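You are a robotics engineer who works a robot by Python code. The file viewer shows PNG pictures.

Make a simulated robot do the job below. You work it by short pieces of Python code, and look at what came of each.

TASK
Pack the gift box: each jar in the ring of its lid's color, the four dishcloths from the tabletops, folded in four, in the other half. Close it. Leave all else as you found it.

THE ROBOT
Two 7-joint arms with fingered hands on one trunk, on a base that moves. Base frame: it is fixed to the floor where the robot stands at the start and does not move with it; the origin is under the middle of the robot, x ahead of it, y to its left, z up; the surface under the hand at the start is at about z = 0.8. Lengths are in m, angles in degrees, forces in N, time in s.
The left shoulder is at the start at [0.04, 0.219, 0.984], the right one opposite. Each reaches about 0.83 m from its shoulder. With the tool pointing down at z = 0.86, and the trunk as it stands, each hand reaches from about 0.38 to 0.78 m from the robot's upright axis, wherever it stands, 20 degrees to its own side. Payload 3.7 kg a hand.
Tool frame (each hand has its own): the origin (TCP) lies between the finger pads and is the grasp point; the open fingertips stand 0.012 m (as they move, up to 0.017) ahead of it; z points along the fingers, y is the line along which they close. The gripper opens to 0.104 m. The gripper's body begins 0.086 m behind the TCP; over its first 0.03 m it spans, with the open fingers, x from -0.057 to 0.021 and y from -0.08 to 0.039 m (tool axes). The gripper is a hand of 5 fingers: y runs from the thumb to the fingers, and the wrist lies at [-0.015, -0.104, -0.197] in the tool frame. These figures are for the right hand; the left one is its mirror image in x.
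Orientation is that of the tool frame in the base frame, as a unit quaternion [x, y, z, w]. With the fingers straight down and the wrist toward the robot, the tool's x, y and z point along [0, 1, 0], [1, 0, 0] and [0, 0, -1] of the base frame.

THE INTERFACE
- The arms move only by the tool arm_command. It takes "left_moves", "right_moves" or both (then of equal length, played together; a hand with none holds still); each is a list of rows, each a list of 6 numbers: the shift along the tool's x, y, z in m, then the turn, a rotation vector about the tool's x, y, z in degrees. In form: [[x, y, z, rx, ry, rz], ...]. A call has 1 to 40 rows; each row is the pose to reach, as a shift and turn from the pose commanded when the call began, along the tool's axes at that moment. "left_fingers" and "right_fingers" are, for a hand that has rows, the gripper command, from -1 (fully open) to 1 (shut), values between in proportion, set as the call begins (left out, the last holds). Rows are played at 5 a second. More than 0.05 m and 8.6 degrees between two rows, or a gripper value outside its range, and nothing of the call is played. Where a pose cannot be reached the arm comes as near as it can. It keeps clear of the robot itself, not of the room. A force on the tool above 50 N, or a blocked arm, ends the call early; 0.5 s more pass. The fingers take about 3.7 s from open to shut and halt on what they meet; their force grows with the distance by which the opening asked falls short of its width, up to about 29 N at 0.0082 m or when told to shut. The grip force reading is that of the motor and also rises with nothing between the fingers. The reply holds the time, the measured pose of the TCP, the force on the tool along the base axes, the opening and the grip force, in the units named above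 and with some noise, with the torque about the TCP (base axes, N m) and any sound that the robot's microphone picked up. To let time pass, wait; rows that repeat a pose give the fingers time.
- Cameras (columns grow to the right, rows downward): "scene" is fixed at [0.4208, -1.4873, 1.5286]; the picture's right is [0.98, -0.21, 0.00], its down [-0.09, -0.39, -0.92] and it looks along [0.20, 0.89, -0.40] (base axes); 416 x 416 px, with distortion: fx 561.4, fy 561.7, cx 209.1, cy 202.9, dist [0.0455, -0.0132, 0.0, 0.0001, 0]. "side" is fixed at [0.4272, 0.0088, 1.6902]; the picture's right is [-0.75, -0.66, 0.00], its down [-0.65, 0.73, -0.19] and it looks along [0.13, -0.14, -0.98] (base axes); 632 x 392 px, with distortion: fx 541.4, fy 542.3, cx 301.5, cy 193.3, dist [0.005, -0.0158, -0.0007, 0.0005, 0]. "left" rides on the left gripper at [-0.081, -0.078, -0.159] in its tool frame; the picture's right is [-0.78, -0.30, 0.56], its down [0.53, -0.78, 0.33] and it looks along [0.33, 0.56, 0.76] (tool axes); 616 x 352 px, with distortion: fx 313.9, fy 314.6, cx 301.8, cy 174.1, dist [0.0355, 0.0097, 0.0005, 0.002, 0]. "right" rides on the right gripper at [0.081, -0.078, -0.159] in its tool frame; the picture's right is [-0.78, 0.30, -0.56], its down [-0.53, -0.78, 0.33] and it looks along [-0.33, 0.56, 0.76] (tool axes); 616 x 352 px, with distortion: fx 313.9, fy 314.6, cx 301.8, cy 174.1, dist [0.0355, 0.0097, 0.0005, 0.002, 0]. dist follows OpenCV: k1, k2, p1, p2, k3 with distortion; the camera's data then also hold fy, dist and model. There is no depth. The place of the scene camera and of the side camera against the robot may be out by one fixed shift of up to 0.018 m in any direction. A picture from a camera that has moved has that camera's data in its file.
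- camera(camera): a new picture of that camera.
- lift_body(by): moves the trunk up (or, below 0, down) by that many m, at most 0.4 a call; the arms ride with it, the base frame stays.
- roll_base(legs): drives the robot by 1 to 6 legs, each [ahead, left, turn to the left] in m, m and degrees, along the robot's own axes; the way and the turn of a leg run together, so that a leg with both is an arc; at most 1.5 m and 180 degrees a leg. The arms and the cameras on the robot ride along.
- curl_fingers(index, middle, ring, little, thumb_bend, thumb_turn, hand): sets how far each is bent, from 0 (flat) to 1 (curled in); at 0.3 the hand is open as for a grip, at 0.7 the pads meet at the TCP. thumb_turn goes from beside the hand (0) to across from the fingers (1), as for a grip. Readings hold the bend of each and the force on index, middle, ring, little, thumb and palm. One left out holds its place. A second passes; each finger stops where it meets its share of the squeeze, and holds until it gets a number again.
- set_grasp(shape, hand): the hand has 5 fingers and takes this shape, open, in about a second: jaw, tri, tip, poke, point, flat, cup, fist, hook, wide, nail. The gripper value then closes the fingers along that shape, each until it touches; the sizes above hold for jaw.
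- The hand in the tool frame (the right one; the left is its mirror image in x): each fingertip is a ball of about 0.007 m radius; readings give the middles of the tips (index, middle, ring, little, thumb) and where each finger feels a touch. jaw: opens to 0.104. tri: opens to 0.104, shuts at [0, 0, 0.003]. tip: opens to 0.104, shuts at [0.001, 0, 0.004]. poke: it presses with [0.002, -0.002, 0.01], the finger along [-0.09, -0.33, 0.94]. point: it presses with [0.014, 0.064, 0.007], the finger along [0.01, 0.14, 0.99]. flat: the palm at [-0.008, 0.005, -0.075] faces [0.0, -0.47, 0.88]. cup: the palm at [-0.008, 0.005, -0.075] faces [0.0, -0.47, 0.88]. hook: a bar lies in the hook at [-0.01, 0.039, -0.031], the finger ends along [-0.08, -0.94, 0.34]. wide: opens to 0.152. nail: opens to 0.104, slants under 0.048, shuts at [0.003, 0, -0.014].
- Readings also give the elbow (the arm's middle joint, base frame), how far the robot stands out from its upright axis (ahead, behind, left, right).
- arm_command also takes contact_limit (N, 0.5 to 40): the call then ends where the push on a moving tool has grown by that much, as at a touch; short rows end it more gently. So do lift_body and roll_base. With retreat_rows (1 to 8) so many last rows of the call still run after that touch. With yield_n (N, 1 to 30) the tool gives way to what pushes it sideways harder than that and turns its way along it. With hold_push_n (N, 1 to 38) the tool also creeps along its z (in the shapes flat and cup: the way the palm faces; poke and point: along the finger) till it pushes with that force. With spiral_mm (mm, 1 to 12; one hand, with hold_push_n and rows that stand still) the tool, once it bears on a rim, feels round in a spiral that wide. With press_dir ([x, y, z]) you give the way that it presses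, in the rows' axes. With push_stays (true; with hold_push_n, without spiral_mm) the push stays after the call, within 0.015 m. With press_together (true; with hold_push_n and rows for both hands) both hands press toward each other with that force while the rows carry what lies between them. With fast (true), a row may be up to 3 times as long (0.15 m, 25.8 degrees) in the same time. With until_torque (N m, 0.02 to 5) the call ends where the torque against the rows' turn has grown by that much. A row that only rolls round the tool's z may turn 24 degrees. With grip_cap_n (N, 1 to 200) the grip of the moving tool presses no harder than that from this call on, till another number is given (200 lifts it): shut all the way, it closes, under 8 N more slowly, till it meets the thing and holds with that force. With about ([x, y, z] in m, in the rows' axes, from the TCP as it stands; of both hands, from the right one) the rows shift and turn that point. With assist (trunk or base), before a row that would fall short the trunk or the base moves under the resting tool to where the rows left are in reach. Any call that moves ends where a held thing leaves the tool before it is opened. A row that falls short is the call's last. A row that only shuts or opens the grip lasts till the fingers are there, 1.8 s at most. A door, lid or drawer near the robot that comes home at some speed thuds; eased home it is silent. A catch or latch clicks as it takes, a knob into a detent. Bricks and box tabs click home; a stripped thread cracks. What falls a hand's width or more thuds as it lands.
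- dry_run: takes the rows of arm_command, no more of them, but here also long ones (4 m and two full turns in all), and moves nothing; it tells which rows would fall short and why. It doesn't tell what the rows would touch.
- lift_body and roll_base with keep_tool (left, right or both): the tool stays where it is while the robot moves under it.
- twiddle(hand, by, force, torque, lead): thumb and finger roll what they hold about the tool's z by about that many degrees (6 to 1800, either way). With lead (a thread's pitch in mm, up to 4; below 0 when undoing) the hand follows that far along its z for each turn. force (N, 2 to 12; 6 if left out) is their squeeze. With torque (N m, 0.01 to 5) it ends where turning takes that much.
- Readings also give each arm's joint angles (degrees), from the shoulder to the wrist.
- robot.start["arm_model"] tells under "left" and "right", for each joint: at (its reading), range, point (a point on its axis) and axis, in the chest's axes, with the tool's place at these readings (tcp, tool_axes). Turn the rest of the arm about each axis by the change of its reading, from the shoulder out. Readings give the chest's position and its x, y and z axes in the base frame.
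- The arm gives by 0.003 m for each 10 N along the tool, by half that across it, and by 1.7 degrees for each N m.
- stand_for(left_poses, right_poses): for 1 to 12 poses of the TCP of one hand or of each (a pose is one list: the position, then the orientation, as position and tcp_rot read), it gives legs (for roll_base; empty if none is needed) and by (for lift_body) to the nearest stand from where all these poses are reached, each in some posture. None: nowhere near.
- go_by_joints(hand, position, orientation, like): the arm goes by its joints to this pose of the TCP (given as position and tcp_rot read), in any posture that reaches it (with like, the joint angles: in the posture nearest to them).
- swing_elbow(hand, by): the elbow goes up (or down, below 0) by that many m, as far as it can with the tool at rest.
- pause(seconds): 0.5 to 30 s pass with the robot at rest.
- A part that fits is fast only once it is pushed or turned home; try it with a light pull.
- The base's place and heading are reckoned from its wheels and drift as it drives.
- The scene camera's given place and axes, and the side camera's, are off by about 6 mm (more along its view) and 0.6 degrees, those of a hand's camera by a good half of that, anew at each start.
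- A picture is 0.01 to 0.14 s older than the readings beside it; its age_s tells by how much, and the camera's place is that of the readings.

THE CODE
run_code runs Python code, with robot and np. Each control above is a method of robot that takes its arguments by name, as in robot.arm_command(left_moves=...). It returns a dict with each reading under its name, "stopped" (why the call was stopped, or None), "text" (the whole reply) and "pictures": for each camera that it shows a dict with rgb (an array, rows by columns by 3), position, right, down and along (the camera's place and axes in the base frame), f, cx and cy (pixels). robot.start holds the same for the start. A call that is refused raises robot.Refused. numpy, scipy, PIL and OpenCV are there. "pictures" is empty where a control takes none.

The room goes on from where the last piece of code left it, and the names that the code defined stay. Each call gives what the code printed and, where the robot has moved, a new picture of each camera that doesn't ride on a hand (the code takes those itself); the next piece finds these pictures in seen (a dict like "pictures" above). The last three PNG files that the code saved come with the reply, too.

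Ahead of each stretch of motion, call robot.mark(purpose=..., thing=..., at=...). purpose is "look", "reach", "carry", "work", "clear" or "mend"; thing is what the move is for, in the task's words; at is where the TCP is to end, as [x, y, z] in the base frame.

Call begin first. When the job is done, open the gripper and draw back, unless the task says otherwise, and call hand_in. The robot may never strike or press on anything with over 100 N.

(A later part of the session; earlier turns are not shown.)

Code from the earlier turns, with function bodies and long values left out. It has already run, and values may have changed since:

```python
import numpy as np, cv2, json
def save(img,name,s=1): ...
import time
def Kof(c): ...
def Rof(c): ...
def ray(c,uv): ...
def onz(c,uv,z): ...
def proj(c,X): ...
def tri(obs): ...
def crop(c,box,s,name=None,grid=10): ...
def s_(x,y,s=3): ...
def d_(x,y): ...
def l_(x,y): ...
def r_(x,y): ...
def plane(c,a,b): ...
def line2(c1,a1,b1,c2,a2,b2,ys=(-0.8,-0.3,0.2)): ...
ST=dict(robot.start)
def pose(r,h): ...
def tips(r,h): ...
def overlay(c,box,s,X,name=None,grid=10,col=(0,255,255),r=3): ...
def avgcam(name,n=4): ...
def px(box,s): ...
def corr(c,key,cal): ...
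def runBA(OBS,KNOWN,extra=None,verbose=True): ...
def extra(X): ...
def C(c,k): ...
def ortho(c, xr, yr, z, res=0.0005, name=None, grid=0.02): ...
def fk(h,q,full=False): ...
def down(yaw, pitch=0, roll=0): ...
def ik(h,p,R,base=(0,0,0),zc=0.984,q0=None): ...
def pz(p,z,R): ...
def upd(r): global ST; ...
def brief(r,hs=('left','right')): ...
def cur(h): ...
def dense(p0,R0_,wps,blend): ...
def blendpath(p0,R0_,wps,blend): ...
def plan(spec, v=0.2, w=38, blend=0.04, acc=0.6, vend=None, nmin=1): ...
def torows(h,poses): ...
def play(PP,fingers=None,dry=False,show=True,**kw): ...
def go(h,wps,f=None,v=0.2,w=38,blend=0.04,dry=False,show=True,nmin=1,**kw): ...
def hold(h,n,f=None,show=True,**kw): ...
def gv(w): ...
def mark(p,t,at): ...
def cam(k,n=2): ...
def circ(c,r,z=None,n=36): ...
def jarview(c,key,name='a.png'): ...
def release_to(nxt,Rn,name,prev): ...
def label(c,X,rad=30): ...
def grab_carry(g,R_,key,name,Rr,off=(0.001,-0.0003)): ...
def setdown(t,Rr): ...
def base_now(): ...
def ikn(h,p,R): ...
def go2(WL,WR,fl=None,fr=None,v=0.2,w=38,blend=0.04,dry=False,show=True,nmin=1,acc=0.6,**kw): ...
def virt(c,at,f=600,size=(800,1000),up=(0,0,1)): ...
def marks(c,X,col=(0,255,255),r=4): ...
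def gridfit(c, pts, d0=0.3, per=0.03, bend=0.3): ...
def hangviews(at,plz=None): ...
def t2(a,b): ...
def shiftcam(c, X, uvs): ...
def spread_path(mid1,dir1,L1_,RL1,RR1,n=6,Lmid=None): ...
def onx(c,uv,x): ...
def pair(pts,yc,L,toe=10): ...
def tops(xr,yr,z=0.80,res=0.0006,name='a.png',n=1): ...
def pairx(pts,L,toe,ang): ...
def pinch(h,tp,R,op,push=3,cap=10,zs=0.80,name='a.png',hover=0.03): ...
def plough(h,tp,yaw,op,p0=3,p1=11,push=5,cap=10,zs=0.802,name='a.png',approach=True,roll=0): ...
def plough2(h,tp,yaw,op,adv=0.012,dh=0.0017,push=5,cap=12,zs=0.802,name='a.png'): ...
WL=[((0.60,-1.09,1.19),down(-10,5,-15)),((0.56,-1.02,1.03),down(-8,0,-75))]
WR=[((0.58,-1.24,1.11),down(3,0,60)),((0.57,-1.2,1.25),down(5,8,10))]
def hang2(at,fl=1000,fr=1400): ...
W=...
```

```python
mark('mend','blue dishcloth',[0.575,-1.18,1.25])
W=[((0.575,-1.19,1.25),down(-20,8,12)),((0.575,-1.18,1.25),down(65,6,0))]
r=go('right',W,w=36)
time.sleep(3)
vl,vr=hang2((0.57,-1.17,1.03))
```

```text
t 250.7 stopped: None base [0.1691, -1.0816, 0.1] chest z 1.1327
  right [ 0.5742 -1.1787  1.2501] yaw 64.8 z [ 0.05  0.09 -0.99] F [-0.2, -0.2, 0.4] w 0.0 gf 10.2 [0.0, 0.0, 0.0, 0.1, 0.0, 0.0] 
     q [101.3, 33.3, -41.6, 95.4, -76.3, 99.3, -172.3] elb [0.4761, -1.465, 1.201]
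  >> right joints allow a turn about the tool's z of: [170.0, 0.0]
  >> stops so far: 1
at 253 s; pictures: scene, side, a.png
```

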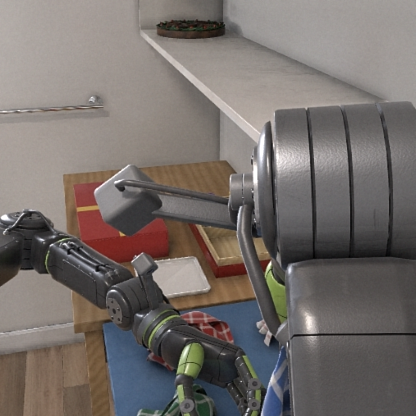

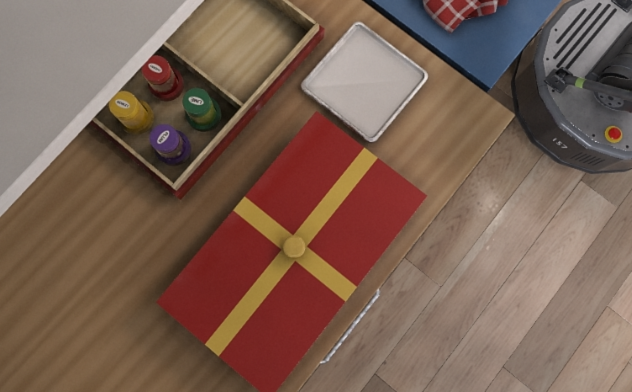

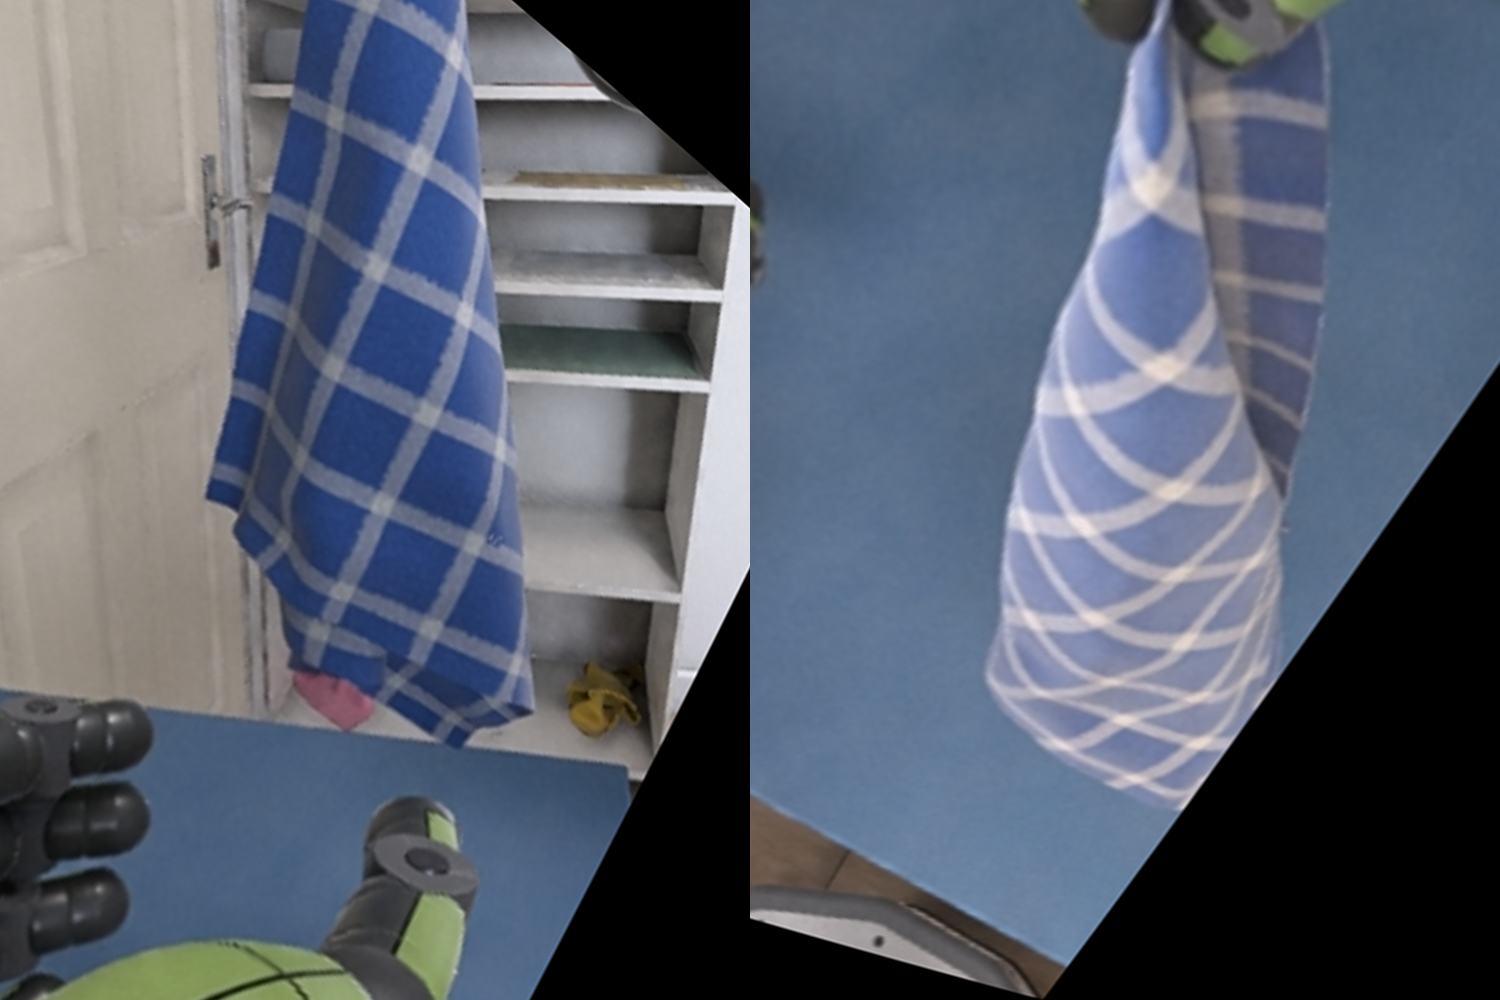

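```python
vl,vr=hang2((0.57,-1.17,1.08))
```

```text
at 253 s; pictures: a.png
```

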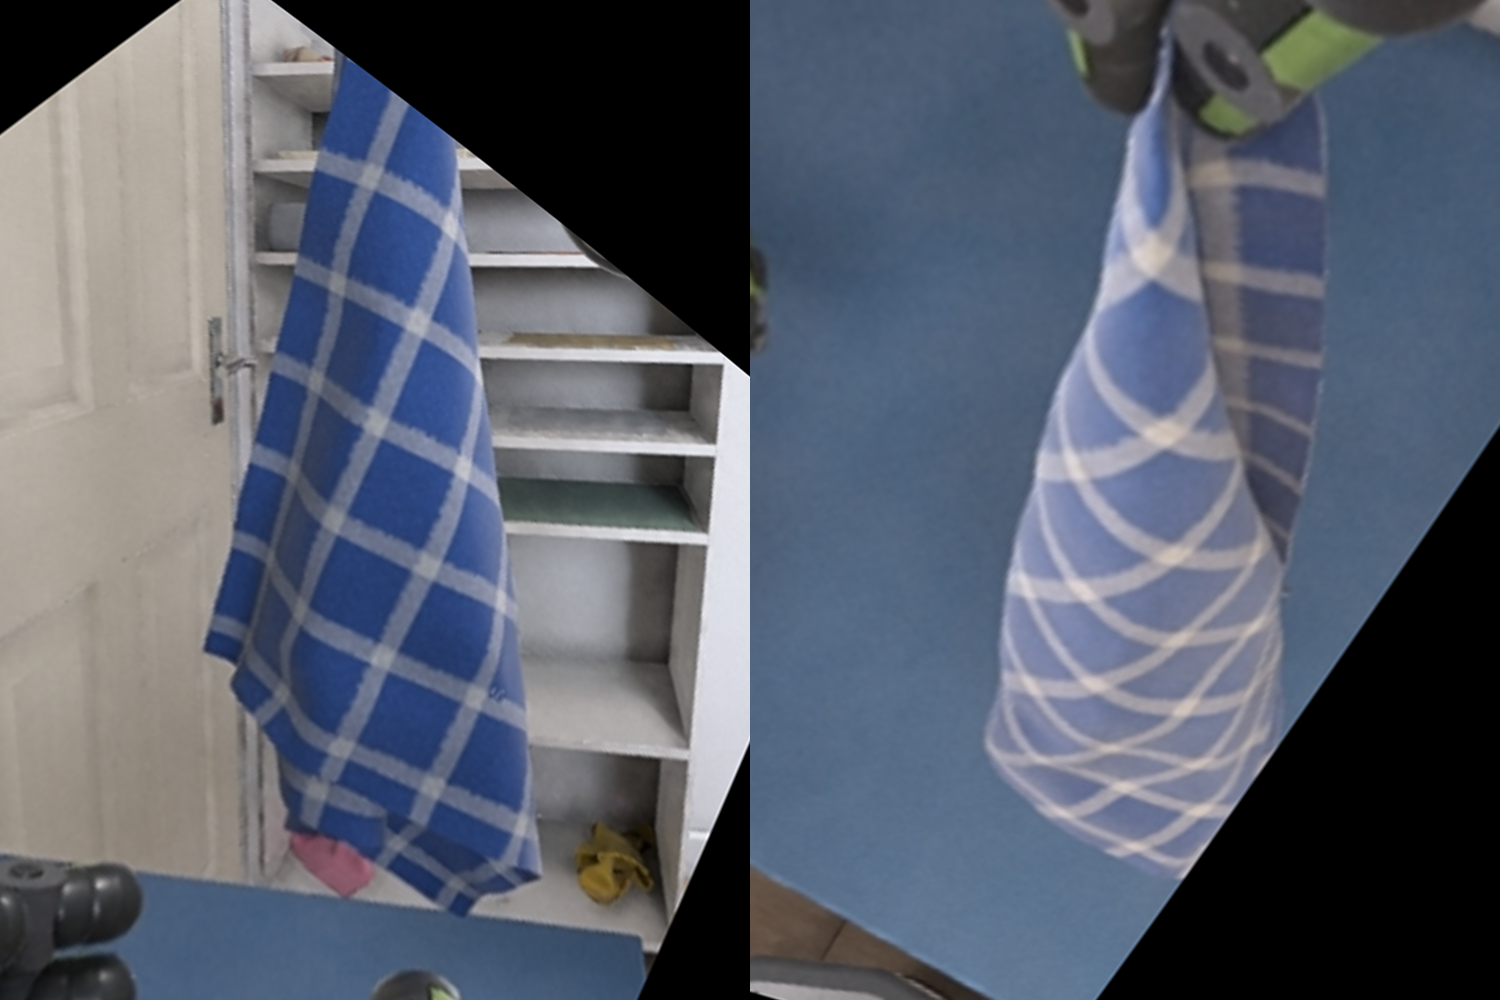

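```python
print(tri([(vl,(207,650)),(vr,(535,598))]))
print(tri([(vl,(541,876)),(vr,(530,745))]))
print(ST['right_joint angles'],ST['left_joint angles'])
for yw in [30,0,-30,-60,-90,-110]:
    print(yw,ikn('right',np.array([0.574,-1.179,1.25]),down(yw,0,0)))
```

```text
(array([ 0.6163, -1.2053,  1.0054]), [0.0255, 0.0255])
(array([ 0.5423, -1.2276,  0.9272]), [0.0258, 0.0258])
[101.3, 33.3, -41.6, 95.4, -76.3, 99.3, -172.3] [50.8, 70.4, -61.1, 132.8, 78.8, -14.1, 77.1]
30 (array([ 110.,   32.,  -51.,  100.,  -88.,  108., -139.]), 0.0, array([ 0.47, -1.45,  1.24]))
0 (array([ 122.,   30.,  -66.,  101.,  -90.,  112., -110.]), 0.0, array([ 0.45, -1.44,  1.29]))
-30 (array([140.,  24., -90.,  95., -80., 112., -84.]), 0.0, array([ 0.4 , -1.41,  1.36]))
-60 (array([ 153.,   12., -113.,   85.,  -63.,  112.,  -66.]), 0.0, array([ 0.36, -1.35,  1.41]))
-90 (array([ 161.,   -6., -142.,   71.,  -37.,  112.,  -58.]), 0.0, array([ 0.33, -1.25,  1.43]))
-110 (array([ 162.,   -6., -144.,   73.,  -31.,  112.,  -40.]), 24.5, array([ 0.33, -1.26,  1.43]))
at 253 s; pictures: none, as the robot has not moved
```

```python
import time
mark('mend','blue dishcloth',(0.574,-1.185,1.25))
r=go('right',[((0.574,-1.185,1.25),down(-65,0,0))],w=36)
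time.sleep(3)
vl,vr=hang2((0.57,-1.18,1.06))
print(ST['right_joint angles'])
```

```text
t 257.8 stopped: None base [0.1691, -1.0816, 0.1] chest z 1.1329
  right [ 0.5739 -1.183   1.2492] yaw -65.3 z [ 0. -0. -1.] F [-0.4, -0.8, -1.8] w 0.0 gf 9.9 [0.0, 0.0, 0.0, 0.0, 0.1, 0.0] 
     q [152.4, 11.0, -113.5, 83.4, -62.1, 114.3, -62.1] elb [0.365, -1.345, 1.409]
  >> right joints allow a turn about the tool's z of: [30.0, -120.0]
  >> stops so far: 1
[152.4, 11.0, -113.5, 83.4, -62.1, 114.3, -62.1]
at 259 s; pictures: scene, side, a.png
```

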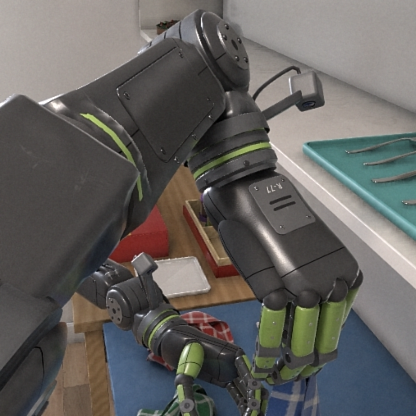

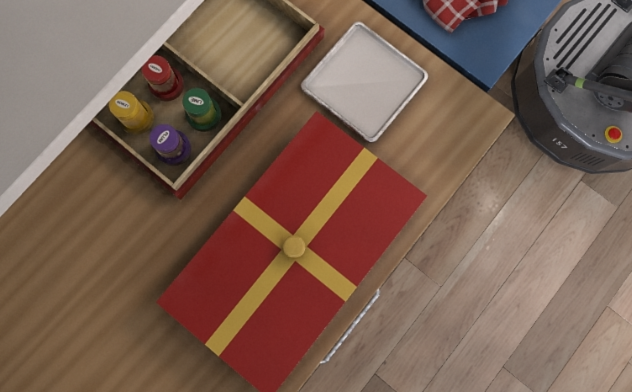

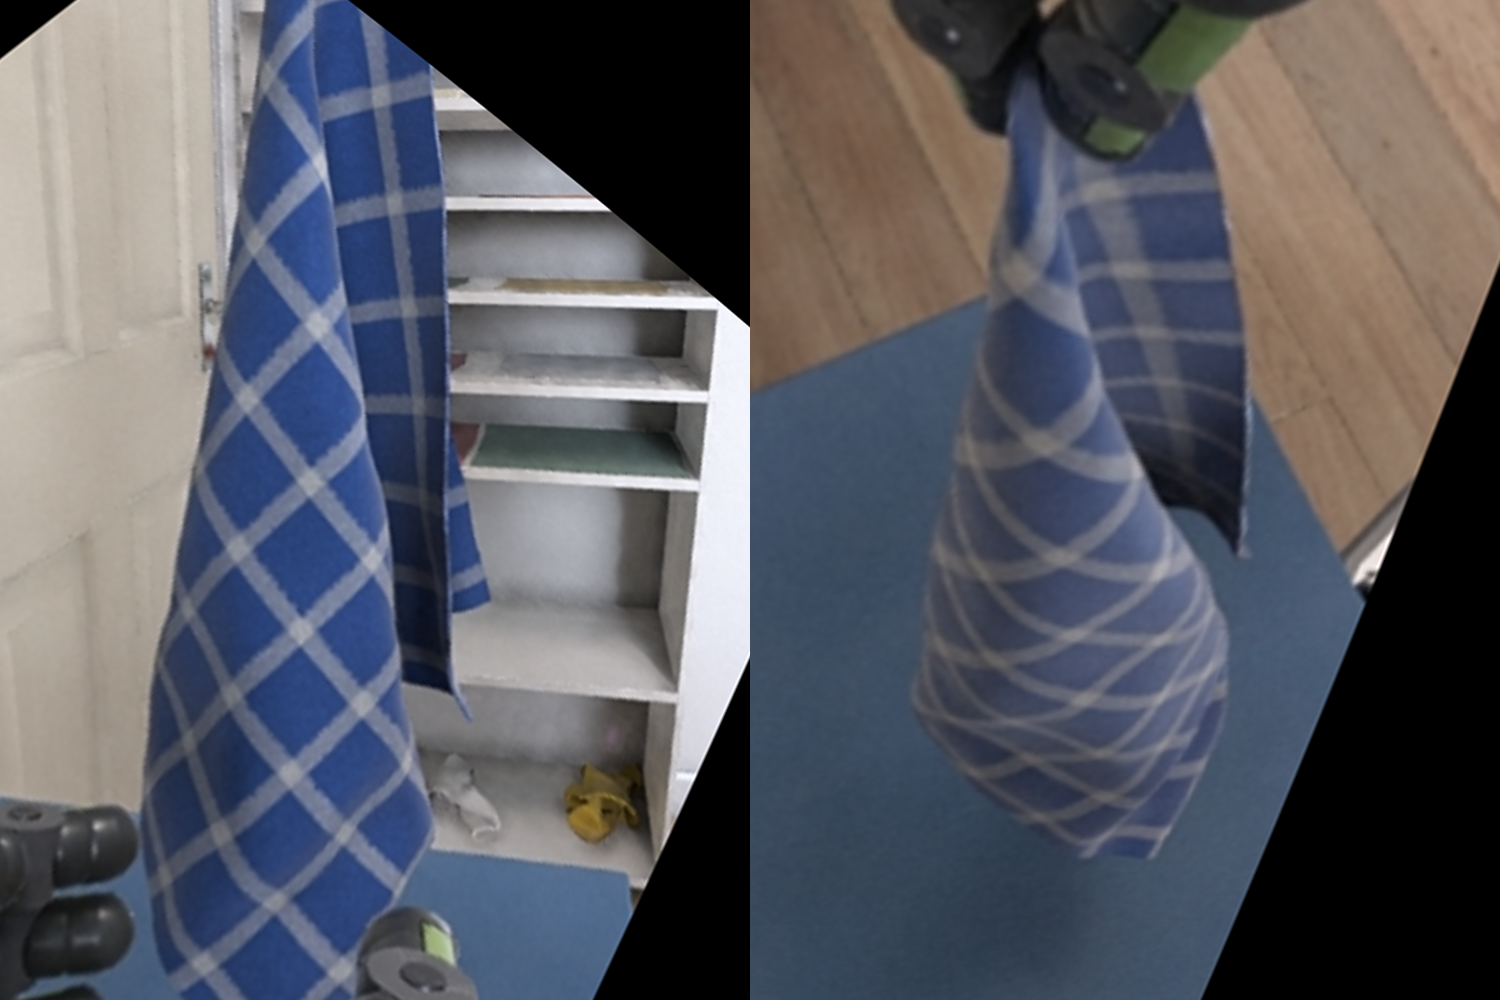

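```python
print(tri([(vl,(470,718)),(vr,(495,555))]))
Rx=cam('right',3);Lx=cam('left',3);Sx=cam('scene',3)
a=virt(Rx,(0.574,-1.183,1.225),1800,(600,700));b=crop(Sx,(220,330,340,416),5,None,0) if False else None
s=cv2.resize(Sx['rgb'][316:416,225:345],None,fx=7,fy=7,interpolation=cv2.INTER_CUBIC)
save(np.hstack([a['rgb'],s]),'a.png')
save(np.vstack([cv2.resize(Rx['rgb'],None,fx=2,fy=2),cv2.resize(Lx['rgb'],None,fx=2,fy=2)]),'b.png')
```

```text
(array([ 0.5354, -1.1682,  0.9924]), [0.0005, 0.0005])
at 259 s; pictures: a.png, b.png
```

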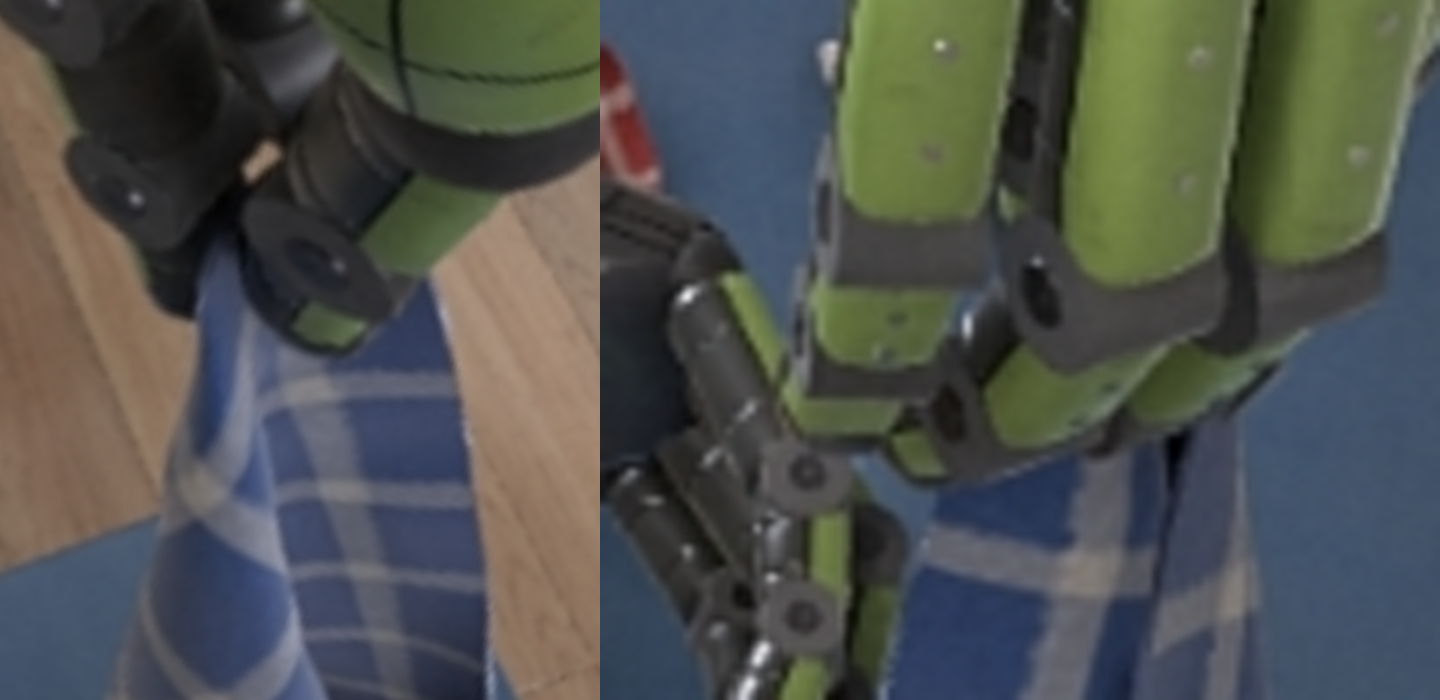

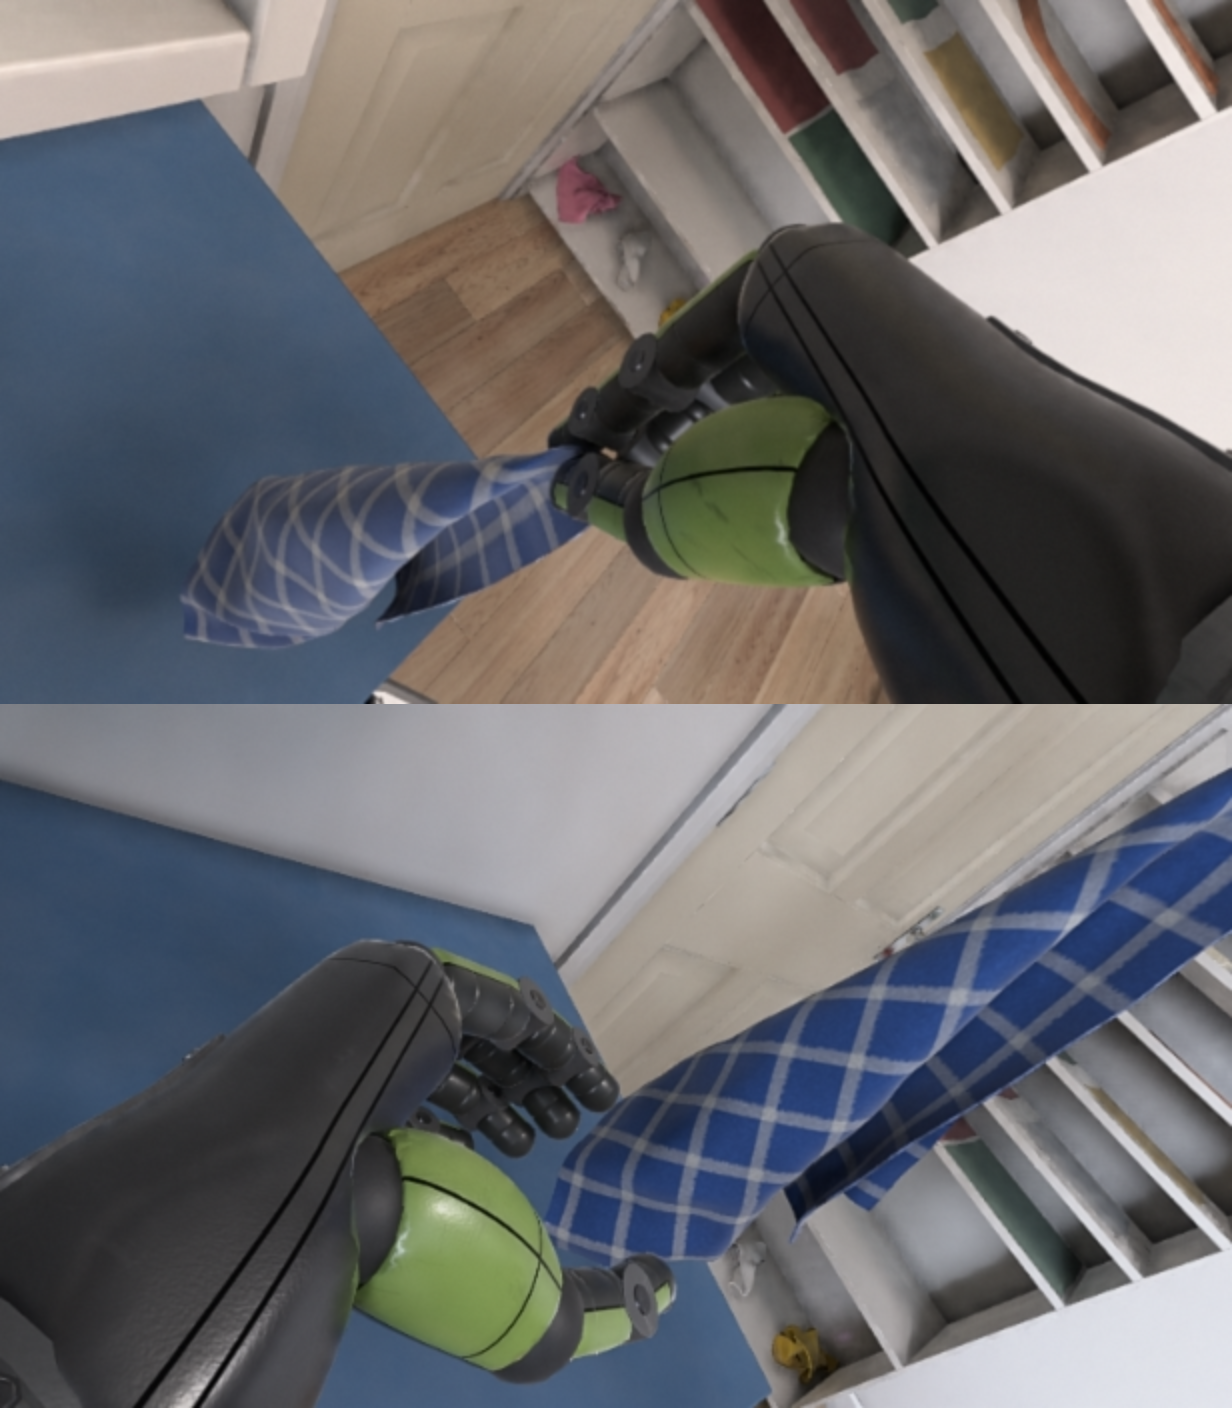

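```python
print(vl['position'],vr['position'])
save(np.hstack([ortho(Lx,(0.48,0.66),(-1.27,-1.07),1.005,0.0003,None,0.02),ortho(Rx,(0.48,0.66),(-1.27,-1.07),1.005,0.0003,None,0.02)]),'a.png')
# epipolar matching along the flap's edge and bottom edge
def epi(c1,uv,c2,poly):
    o,d=ray(c1,uv);P=np.array(poly,float);best=None
    for i in range(len(P)-1):
        for t in np.linspace(0,1,60):
            q=P[i]*(1-t)+P[i+1]*t;X,e=tri([(c1,uv),(c2,q)])
            if best is None or e[0]<best[1]: best=(X.round(4),e[0],q.round(0))
    return best
for uv in [(452,692),(430,686),(405,683)]: print(uv,epi(vl,uv,vr,[(495,555),(470,522),(445,508),(418,505)]))
for uv in [(448,640),(447,560),(447,480),(445,300)]: print(uv,epi(vl,uv,vr,[(495,555),(498,480),(499,400),(492,300),(472,180)]))
```

```text
[ 0.5024 -0.8788  1.1512] [ 0.6142 -1.0804  1.4069]
(452, 692) (array([ 0.545 , -1.1909,  0.989 ]), 0.0, array([434., 507.]))
(430, 686) (array([ 0.5513, -1.1925,  0.9903]), 0.0018, array([418., 505.]))
(405, 683) (array([ 0.5557, -1.1902,  0.9932]), 0.0059, array([418., 505.]))
(448, 640) (array([ 0.5417, -1.1617,  1.0222]), 0.0011, array([495., 555.]))
(447, 560) (array([ 0.5434, -1.1608,  1.0484]), 0.0, array([496., 537.]))
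(447, 480) (array([ 0.5442, -1.163 ,  1.0728]), 0.0, array([497., 504.]))
(445, 300) (array([ 0.5466, -1.1672,  1.125 ]), 0.0, array([499., 419.]))
at 259 s; pictures: a.png
```

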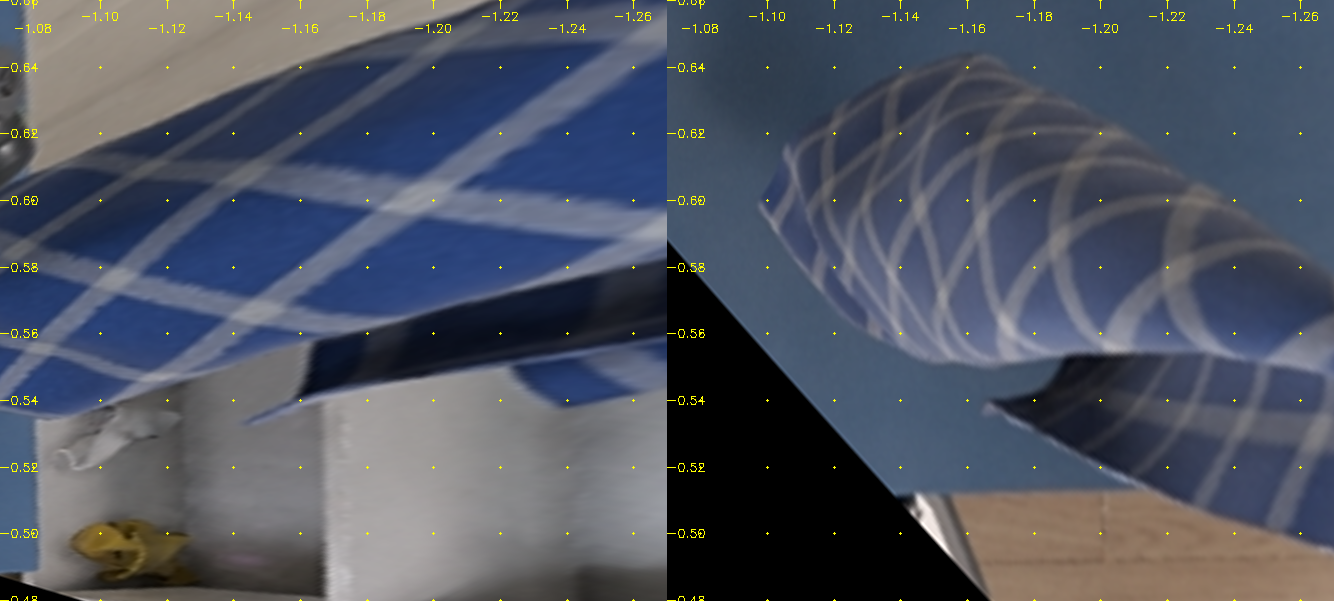

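```python
RL=down(10,0,-78)
pL=np.array([0.535,-1.095,1.024])
print(ikn('left',pL,RL),ikn('right',np.array([0.58,-1.195,1.25]),down(-82)))
go2([(pL,RL)],[((0.58,-1.195,1.25),down(-82))],dry=True)
```

```text
(array([ 67.,  53., -93., 141., -17., -42., 169.]), 23.1, array([ 0.4 , -0.62,  1.05])) (array([ 158.,    2., -132.,   76.,  -48.,  112.,  -59.]), 0.0, array([ 0.34, -1.3 ,  1.42]))
5 left hand would fall short: row 3, 4, 5 (row 3: joint 4 at its end (1 is at the shoulder); short by 0.007 m and 2.0 degrees; the last pose is in reach with the trunk moved by 0.05 m; with assist the robot looks for a place from which the rows are in reach)
left fingertips at the last pose, as now bent (base frame): [[0.565, -1.094, 1.03], [0.564, -1.091, 1.013], [0.564, -1.084, 0.998], [0.563, -1.069, 0.985], [0.505, -1.103, 1.024]]
right fingertips at the last pose, as now bent (base frame): [[0.588, -1.2, 1.245], [0.568, -1.195, 1.246], [0.553, -1.197, 1.25], [0.538, -1.202, 1.262], [0.58, -1.19, 1.247]]
at 259 s; pictures: scene, side
```

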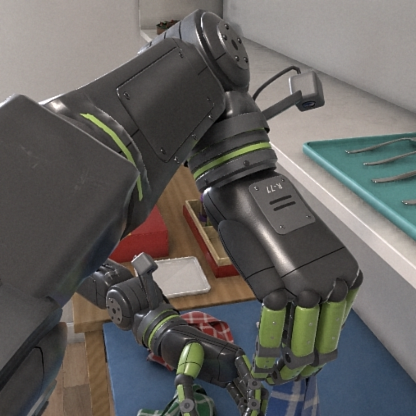

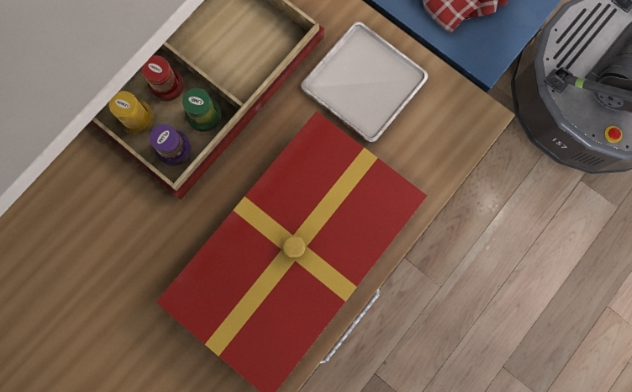

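```python
RL=down(3,0,-78)
pR=np.array([0.605,-1.205,1.25]);pL=np.array([0.575,-1.10,1.024])
print(ikn('left',pL,RL),ikn('right',pR,down(-88)))
r=go2([(pL,RL)],[(pR,down(-88))],dry=True)
if 'fall short' not in r['text']:
    mark('reach','blue dishcloth',pL)
    r=go2([(pL,RL)],[(pR,down(-88))],fl=gv(0.028),v=0.1,w=25)
    time.sleep(3)
    vl,vr=hang2((0.585,-1.19,1.04),1100,1600)
```

```text
(array([ 29.,  39., -42., 136.,  28., -43., 108.]), 0.0, array([ 0.35, -0.67,  0.92])) (array([ 157.,   -2., -140.,   68.,  -45.,  112.,  -62.]), 0.0, array([ 0.35, -1.27,  1.42]))
5 every row is in reach
left fingertips at the last pose, as now bent (base frame): [[0.605, -1.103, 1.03], [0.604, -1.1, 1.013], [0.605, -1.093, 0.998], [0.606, -1.077, 0.985], [0.544, -1.104, 1.024]]
right fingertips at the last pose, as now bent (base frame): [[0.612, -1.211, 1.245], [0.593, -1.204, 1.246], [0.578, -1.205, 1.25], [0.562, -1.207, 1.262], [0.606, -1.2, 1.247]]
t 261.2 stopped: None base [0.1691, -1.0816, 0.1] chest z 1.1335
  left [ 0.5747 -1.0995  1.0242] yaw 2.9 z [ 0.05 -0.98 -0.21] F [0.3, 1.2, -1.5] w 0.0297 gf 0.0 [0.0, 0.0, 0.0, 0.0, 0.1, 0.1] 
     q [33.2, 42.7, -46.9, 136.5, 25.3, -40.5, 114.4] elb [0.3568, -0.659, 0.9382]
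  right [ 0.6054 -1.2039  1.2501] yaw -88.2 z [ 0.01 -0.01 -1.  ] F [-0.6, -0.5, -2.1] w 0.0 gf 9.9 [0.0, 0.1, 0.0, 0.1, 0.0, 0.0] 
     q [154.4, 0.3, -134.3, 68.6, -49.4, 115.0, -57.8] elb [0.3621, -1.2889, 1.4138]
  >> left joints allow a turn about the tool's z of: [360.0, -100.0]
  >> right joints allow a turn about the tool's z of: [10.0, -130.0]
  >> stops so far: 1
at 264 s; pictures: scene, side, a.png
```

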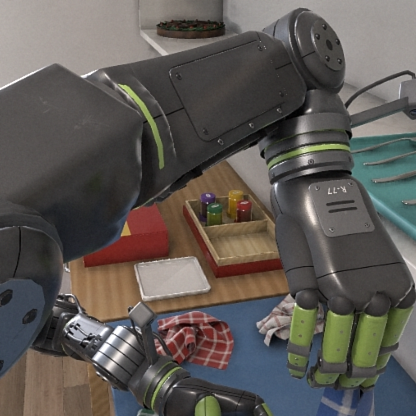

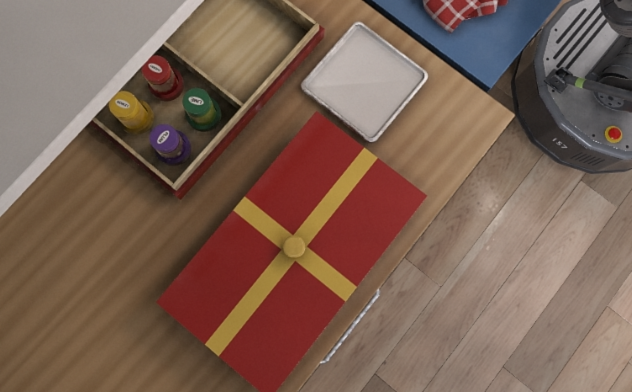

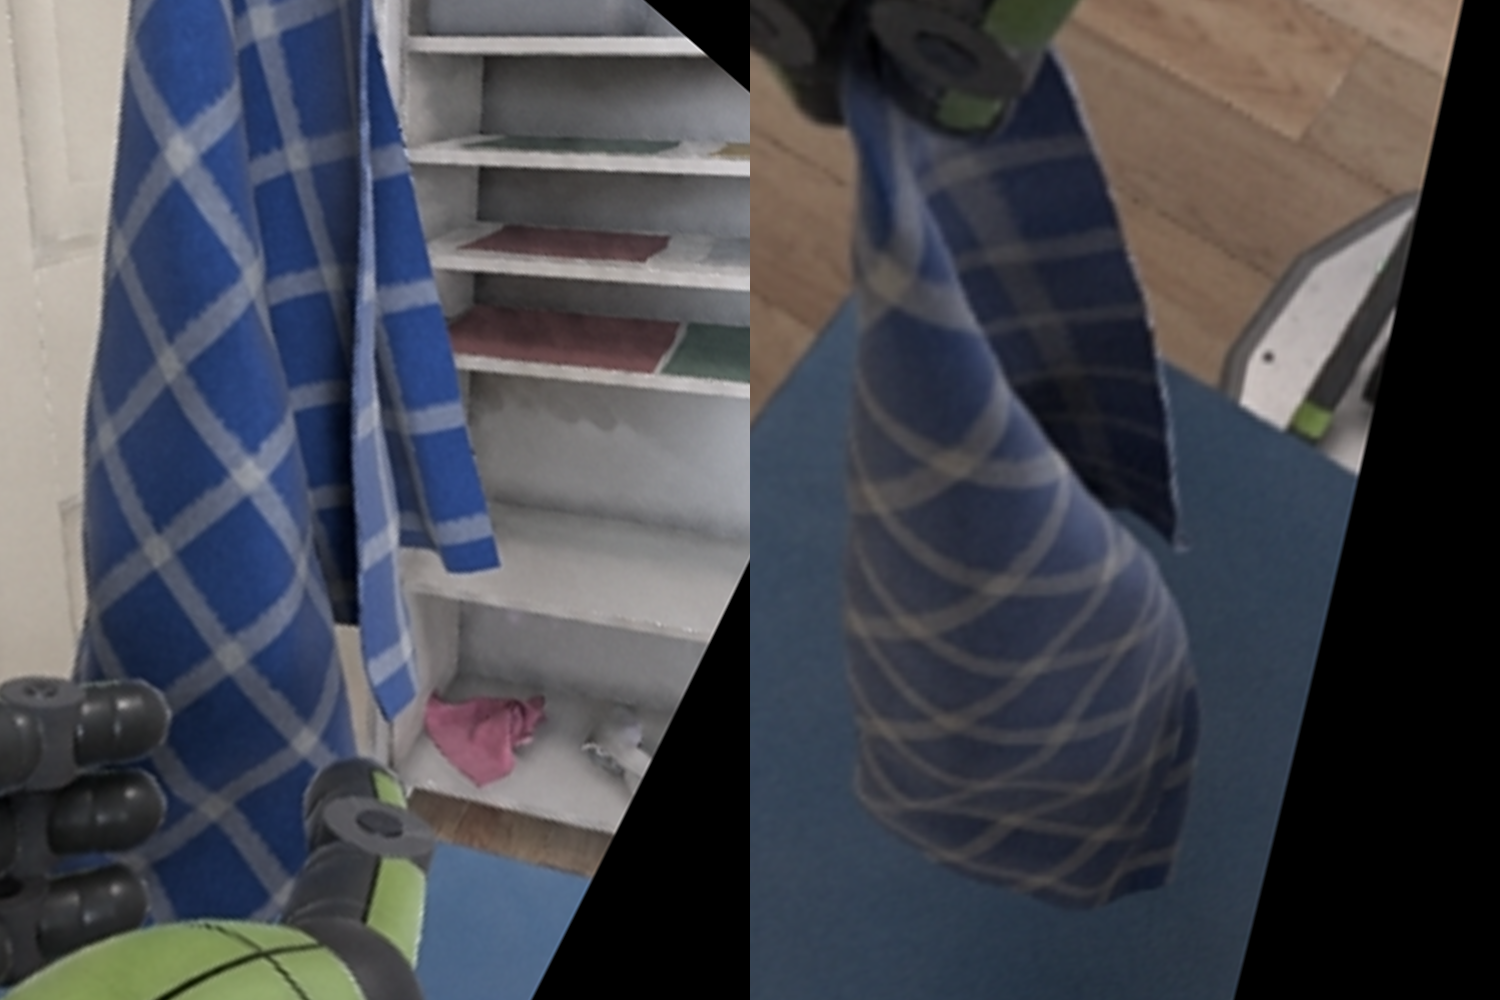

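```python
print(vl['position'],vr['position'])
for uv in [(390,722),(392,762),(417,692)]: print(uv,tri([(vl,uv),(vr,(436,550))]),tri([(vl,uv),(vr,(424,548))]))
for uv in [(365,680),(358,600),(352,450)]: print(uv,epi(vl,uv,vr,[(426,548),(425,480),(412,380),(385,260)]))
Rx=cam('right',3);Lx=cam('left',3)
a=virt(Lx,(0.57,-1.17,1.0),2400,(750,900));b=virt(Rx,(0.57,-1.17,1.0),4000,(750,900))
save(np.hstack([a['rgb'],(255*(b['rgb']/255.)**0.7).astype(np.uint8)]),'a.png')
```

```text
[ 0.4915 -0.9679  1.1379] [ 0.6819 -1.1245  1.4078]
(390, 722) (array([ 0.5748, -1.1769,  0.9892]), [0.0008, 0.0008]) (array([ 0.5758, -1.1801,  0.9871]), [0.001, 0.001])
(392, 762) (array([ 0.5731, -1.1775,  0.9783]), [0.0021, 0.0021]) (array([ 0.5742, -1.1808,  0.976 ]), [0.0023, 0.0023])
(417, 692) (array([ 0.5727, -1.1783,  0.9958]), [0.0034, 0.0034]) (array([ 0.5737, -1.1814,  0.9938]), [0.0033, 0.0033])
(365, 680) (array([ 0.5799, -1.1772,  1.0001]), 0.0022, array([426., 548.]))
(358, 600) (array([ 0.5832, -1.1757,  1.0207]), 0.0, array([426., 548.]))
(352, 450) (array([ 0.5847, -1.1762,  1.0571]), 0.0, array([425., 509.]))
at 265 s; pictures: a.png
```

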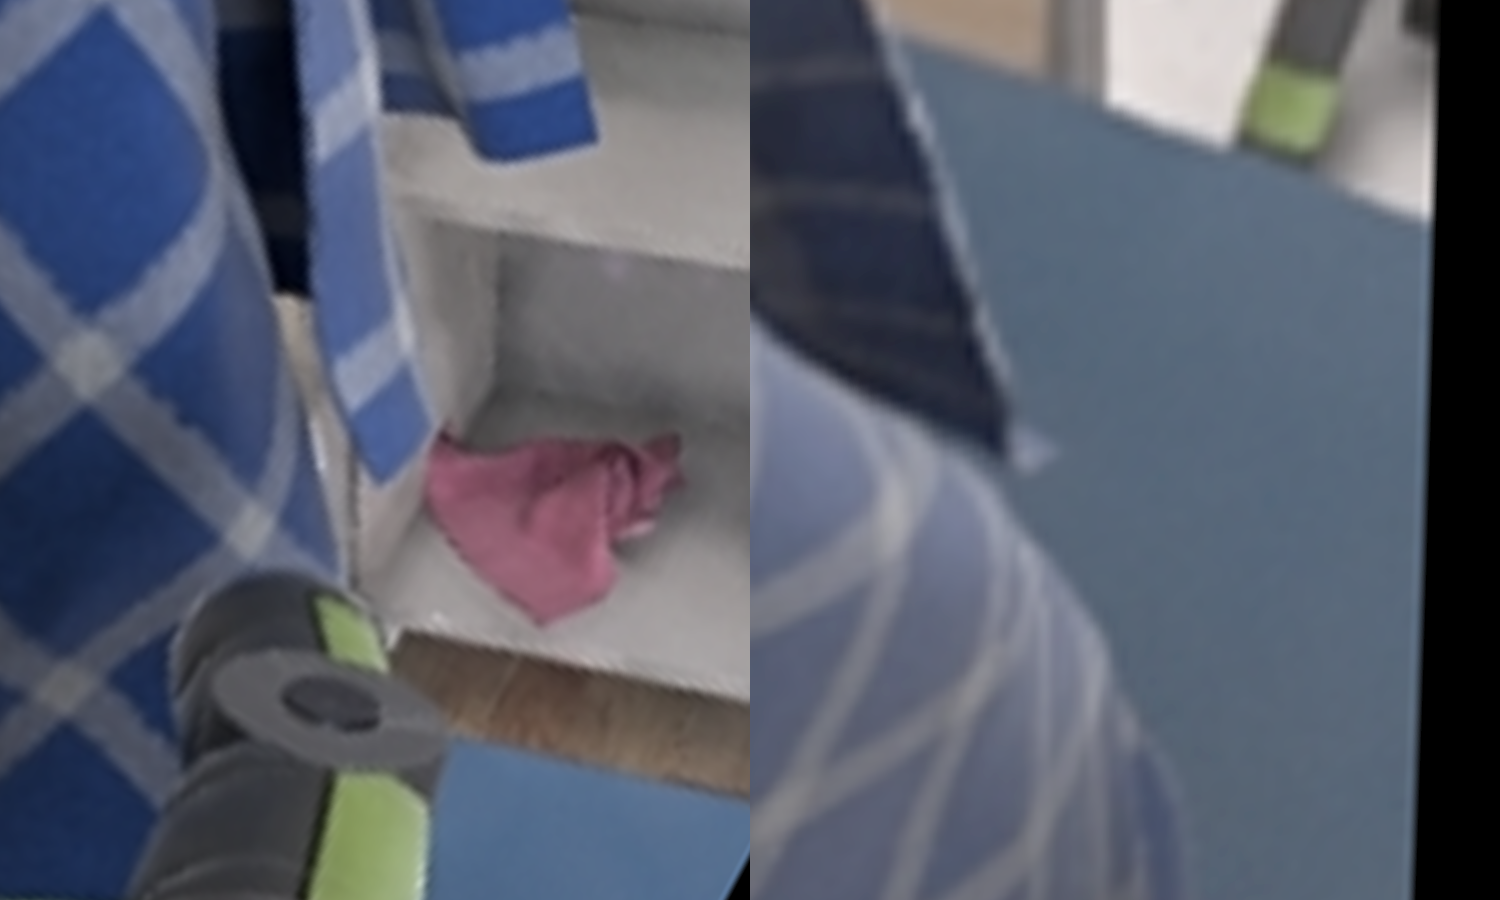

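```python
RL=down(13,0,-78)
W=[((0.558,-1.128,1.016),down(8,0,-78)),((0.571,-1.160,1.009),RL)]
for p,R in W: print(ikn('left',np.array(p),R))
print(ikn('left',np.array([0.579,-1.188,1.004]),RL))
r=go('left',W,dry=True)
if 'fall short' not in r['text']:
    mark('reach','blue dishcloth',(0.579,-1.188,1.004))
    r=go('left',W,f=gv(0.024),v=0.07,w=25,blend=0.02)
    time.sleep(2)
    vl,vr=hang2((0.58,-1.18,1.02),1500,2600)
```

```text
(array([ 28.,  32., -49., 140.,  10., -52., 117.]), 0.0, array([ 0.35, -0.71,  0.9 ]))
(array([ 27.,  22., -53., 136.,  -1., -59., 118.]), 0.0, array([ 0.36, -0.76,  0.87]))
(array([ 28.,  17., -55., 131.,  -4., -59., 118.]), 0.0, array([ 0.37, -0.79,  0.87]))
4 every row is in reach
left fingertips at the last pose, as now bent (base frame): [[0.593, -1.16, 1.015], [0.592, -1.156, 0.998], [0.59, -1.149, 0.983], [0.59, -1.134, 0.97], [0.551, -1.167, 1.009]]
t 267.0 stopped: None base [0.1691, -1.0816, 0.1] chest z 1.1336
  left [ 0.571  -1.1597  1.0092] yaw 12.9 z [ 0.22 -0.95 -0.2 ] F [0.4, 0.9, -1.8] w 0.0254 gf 0.0 [0.1, 0.1, 0.0, 0.0, 0.1, 0.0] 
     q [26.3, 22.0, -52.1, 136.0, -0.9, -58.4, 117.8] elb [0.357, -0.7591, 0.871]
  >> left joints allow a turn about the tool's z of: [330.0, -90.0]
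  >> stops so far: 1
at 267 s; pictures: scene, side, a.png
```

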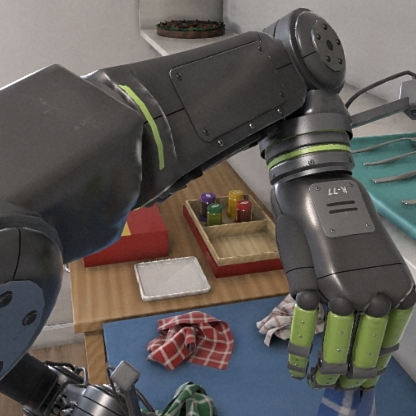

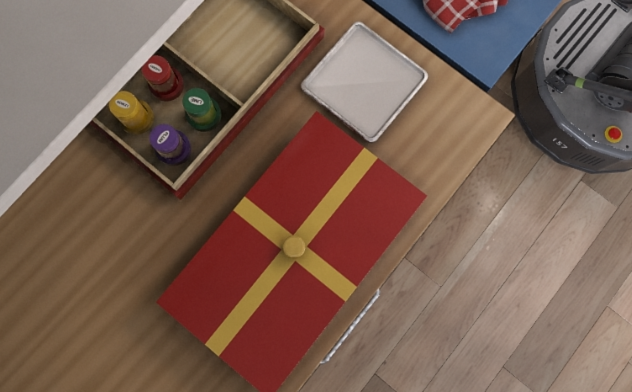

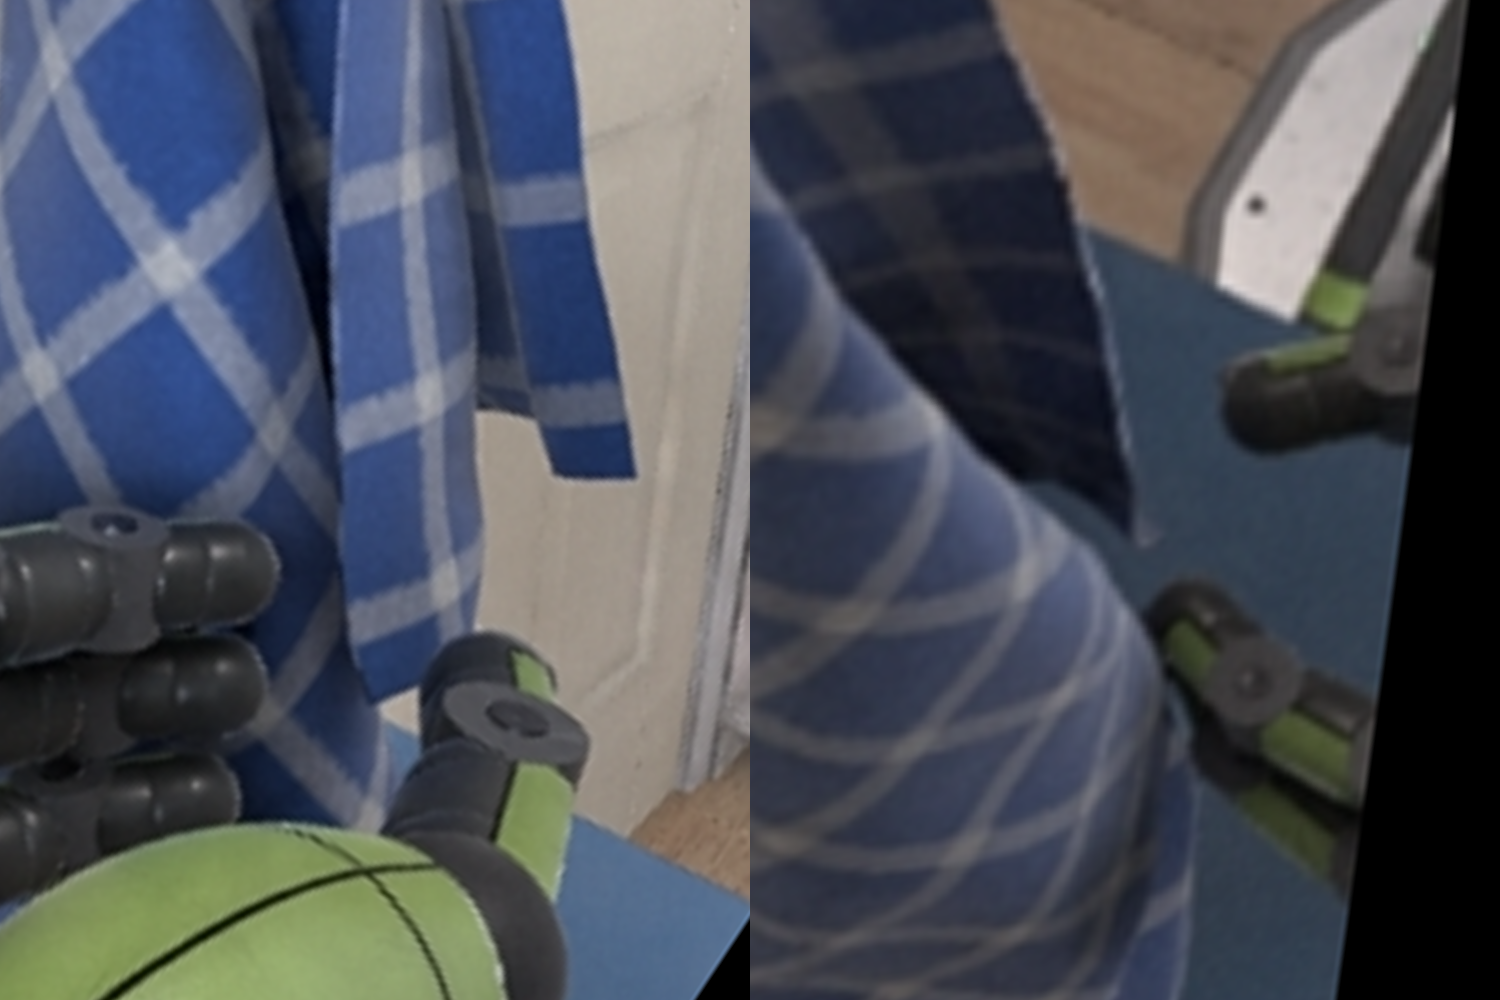

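```python
T=tips(ST,'left');print(T[[0,1,4]],proj(vr,T[[0,4]]),proj(vl,T[[0,1,4]]))
vr2=shiftcam(vr,T[[0,4]],[(437,615),(514,408)])
print(tri([(vl,(372,703)),(vr2,(394,546))]))
for uv in [(350,640),(342,540),(335,400)]: print(uv,epi(vl,uv,vr2,[(385,540),(385,490),(362,350),(330,220)]))
for uv in [(440,680),(475,630)]: print(uv,epi(vl,uv,vr2,[(415,530),(380,515),(345,492),(305,482)]))
```

```text
[[ 0.5914 -1.1608  1.0139]
 [ 0.5903 -1.1568  0.9977]
 [ 0.5537 -1.1659  1.0083]] [[449.1024 628.761 ]
 [528.9591 423.4654]] [[218.243  566.8129]
 [209.3216 680.5513]
 [463.4737 692.9831]]
shift [ 0.0007  0.0028 -0.0016]
(array([ 0.5778, -1.1755,  0.9887]), [0.0009, 0.0009])
(350, 640) (array([ 0.5807, -1.1753,  0.9988]), 0.0, array([385., 540.]))
(342, 540) (array([ 0.5816, -1.1749,  1.0154]), 0.0, array([385., 517.]))
(335, 400) (array([ 0.5824, -1.1748,  1.0364]), 0.0, array([384., 483.]))
(440, 680) (array([ 0.5741, -1.1879,  0.9878]), 0.0, array([338., 490.]))
(475, 630) (array([ 0.5749, -1.1939,  0.9924]), 0.0022, array([307., 483.]))
at 267 s; pictures: none, as the robot has not moved
```

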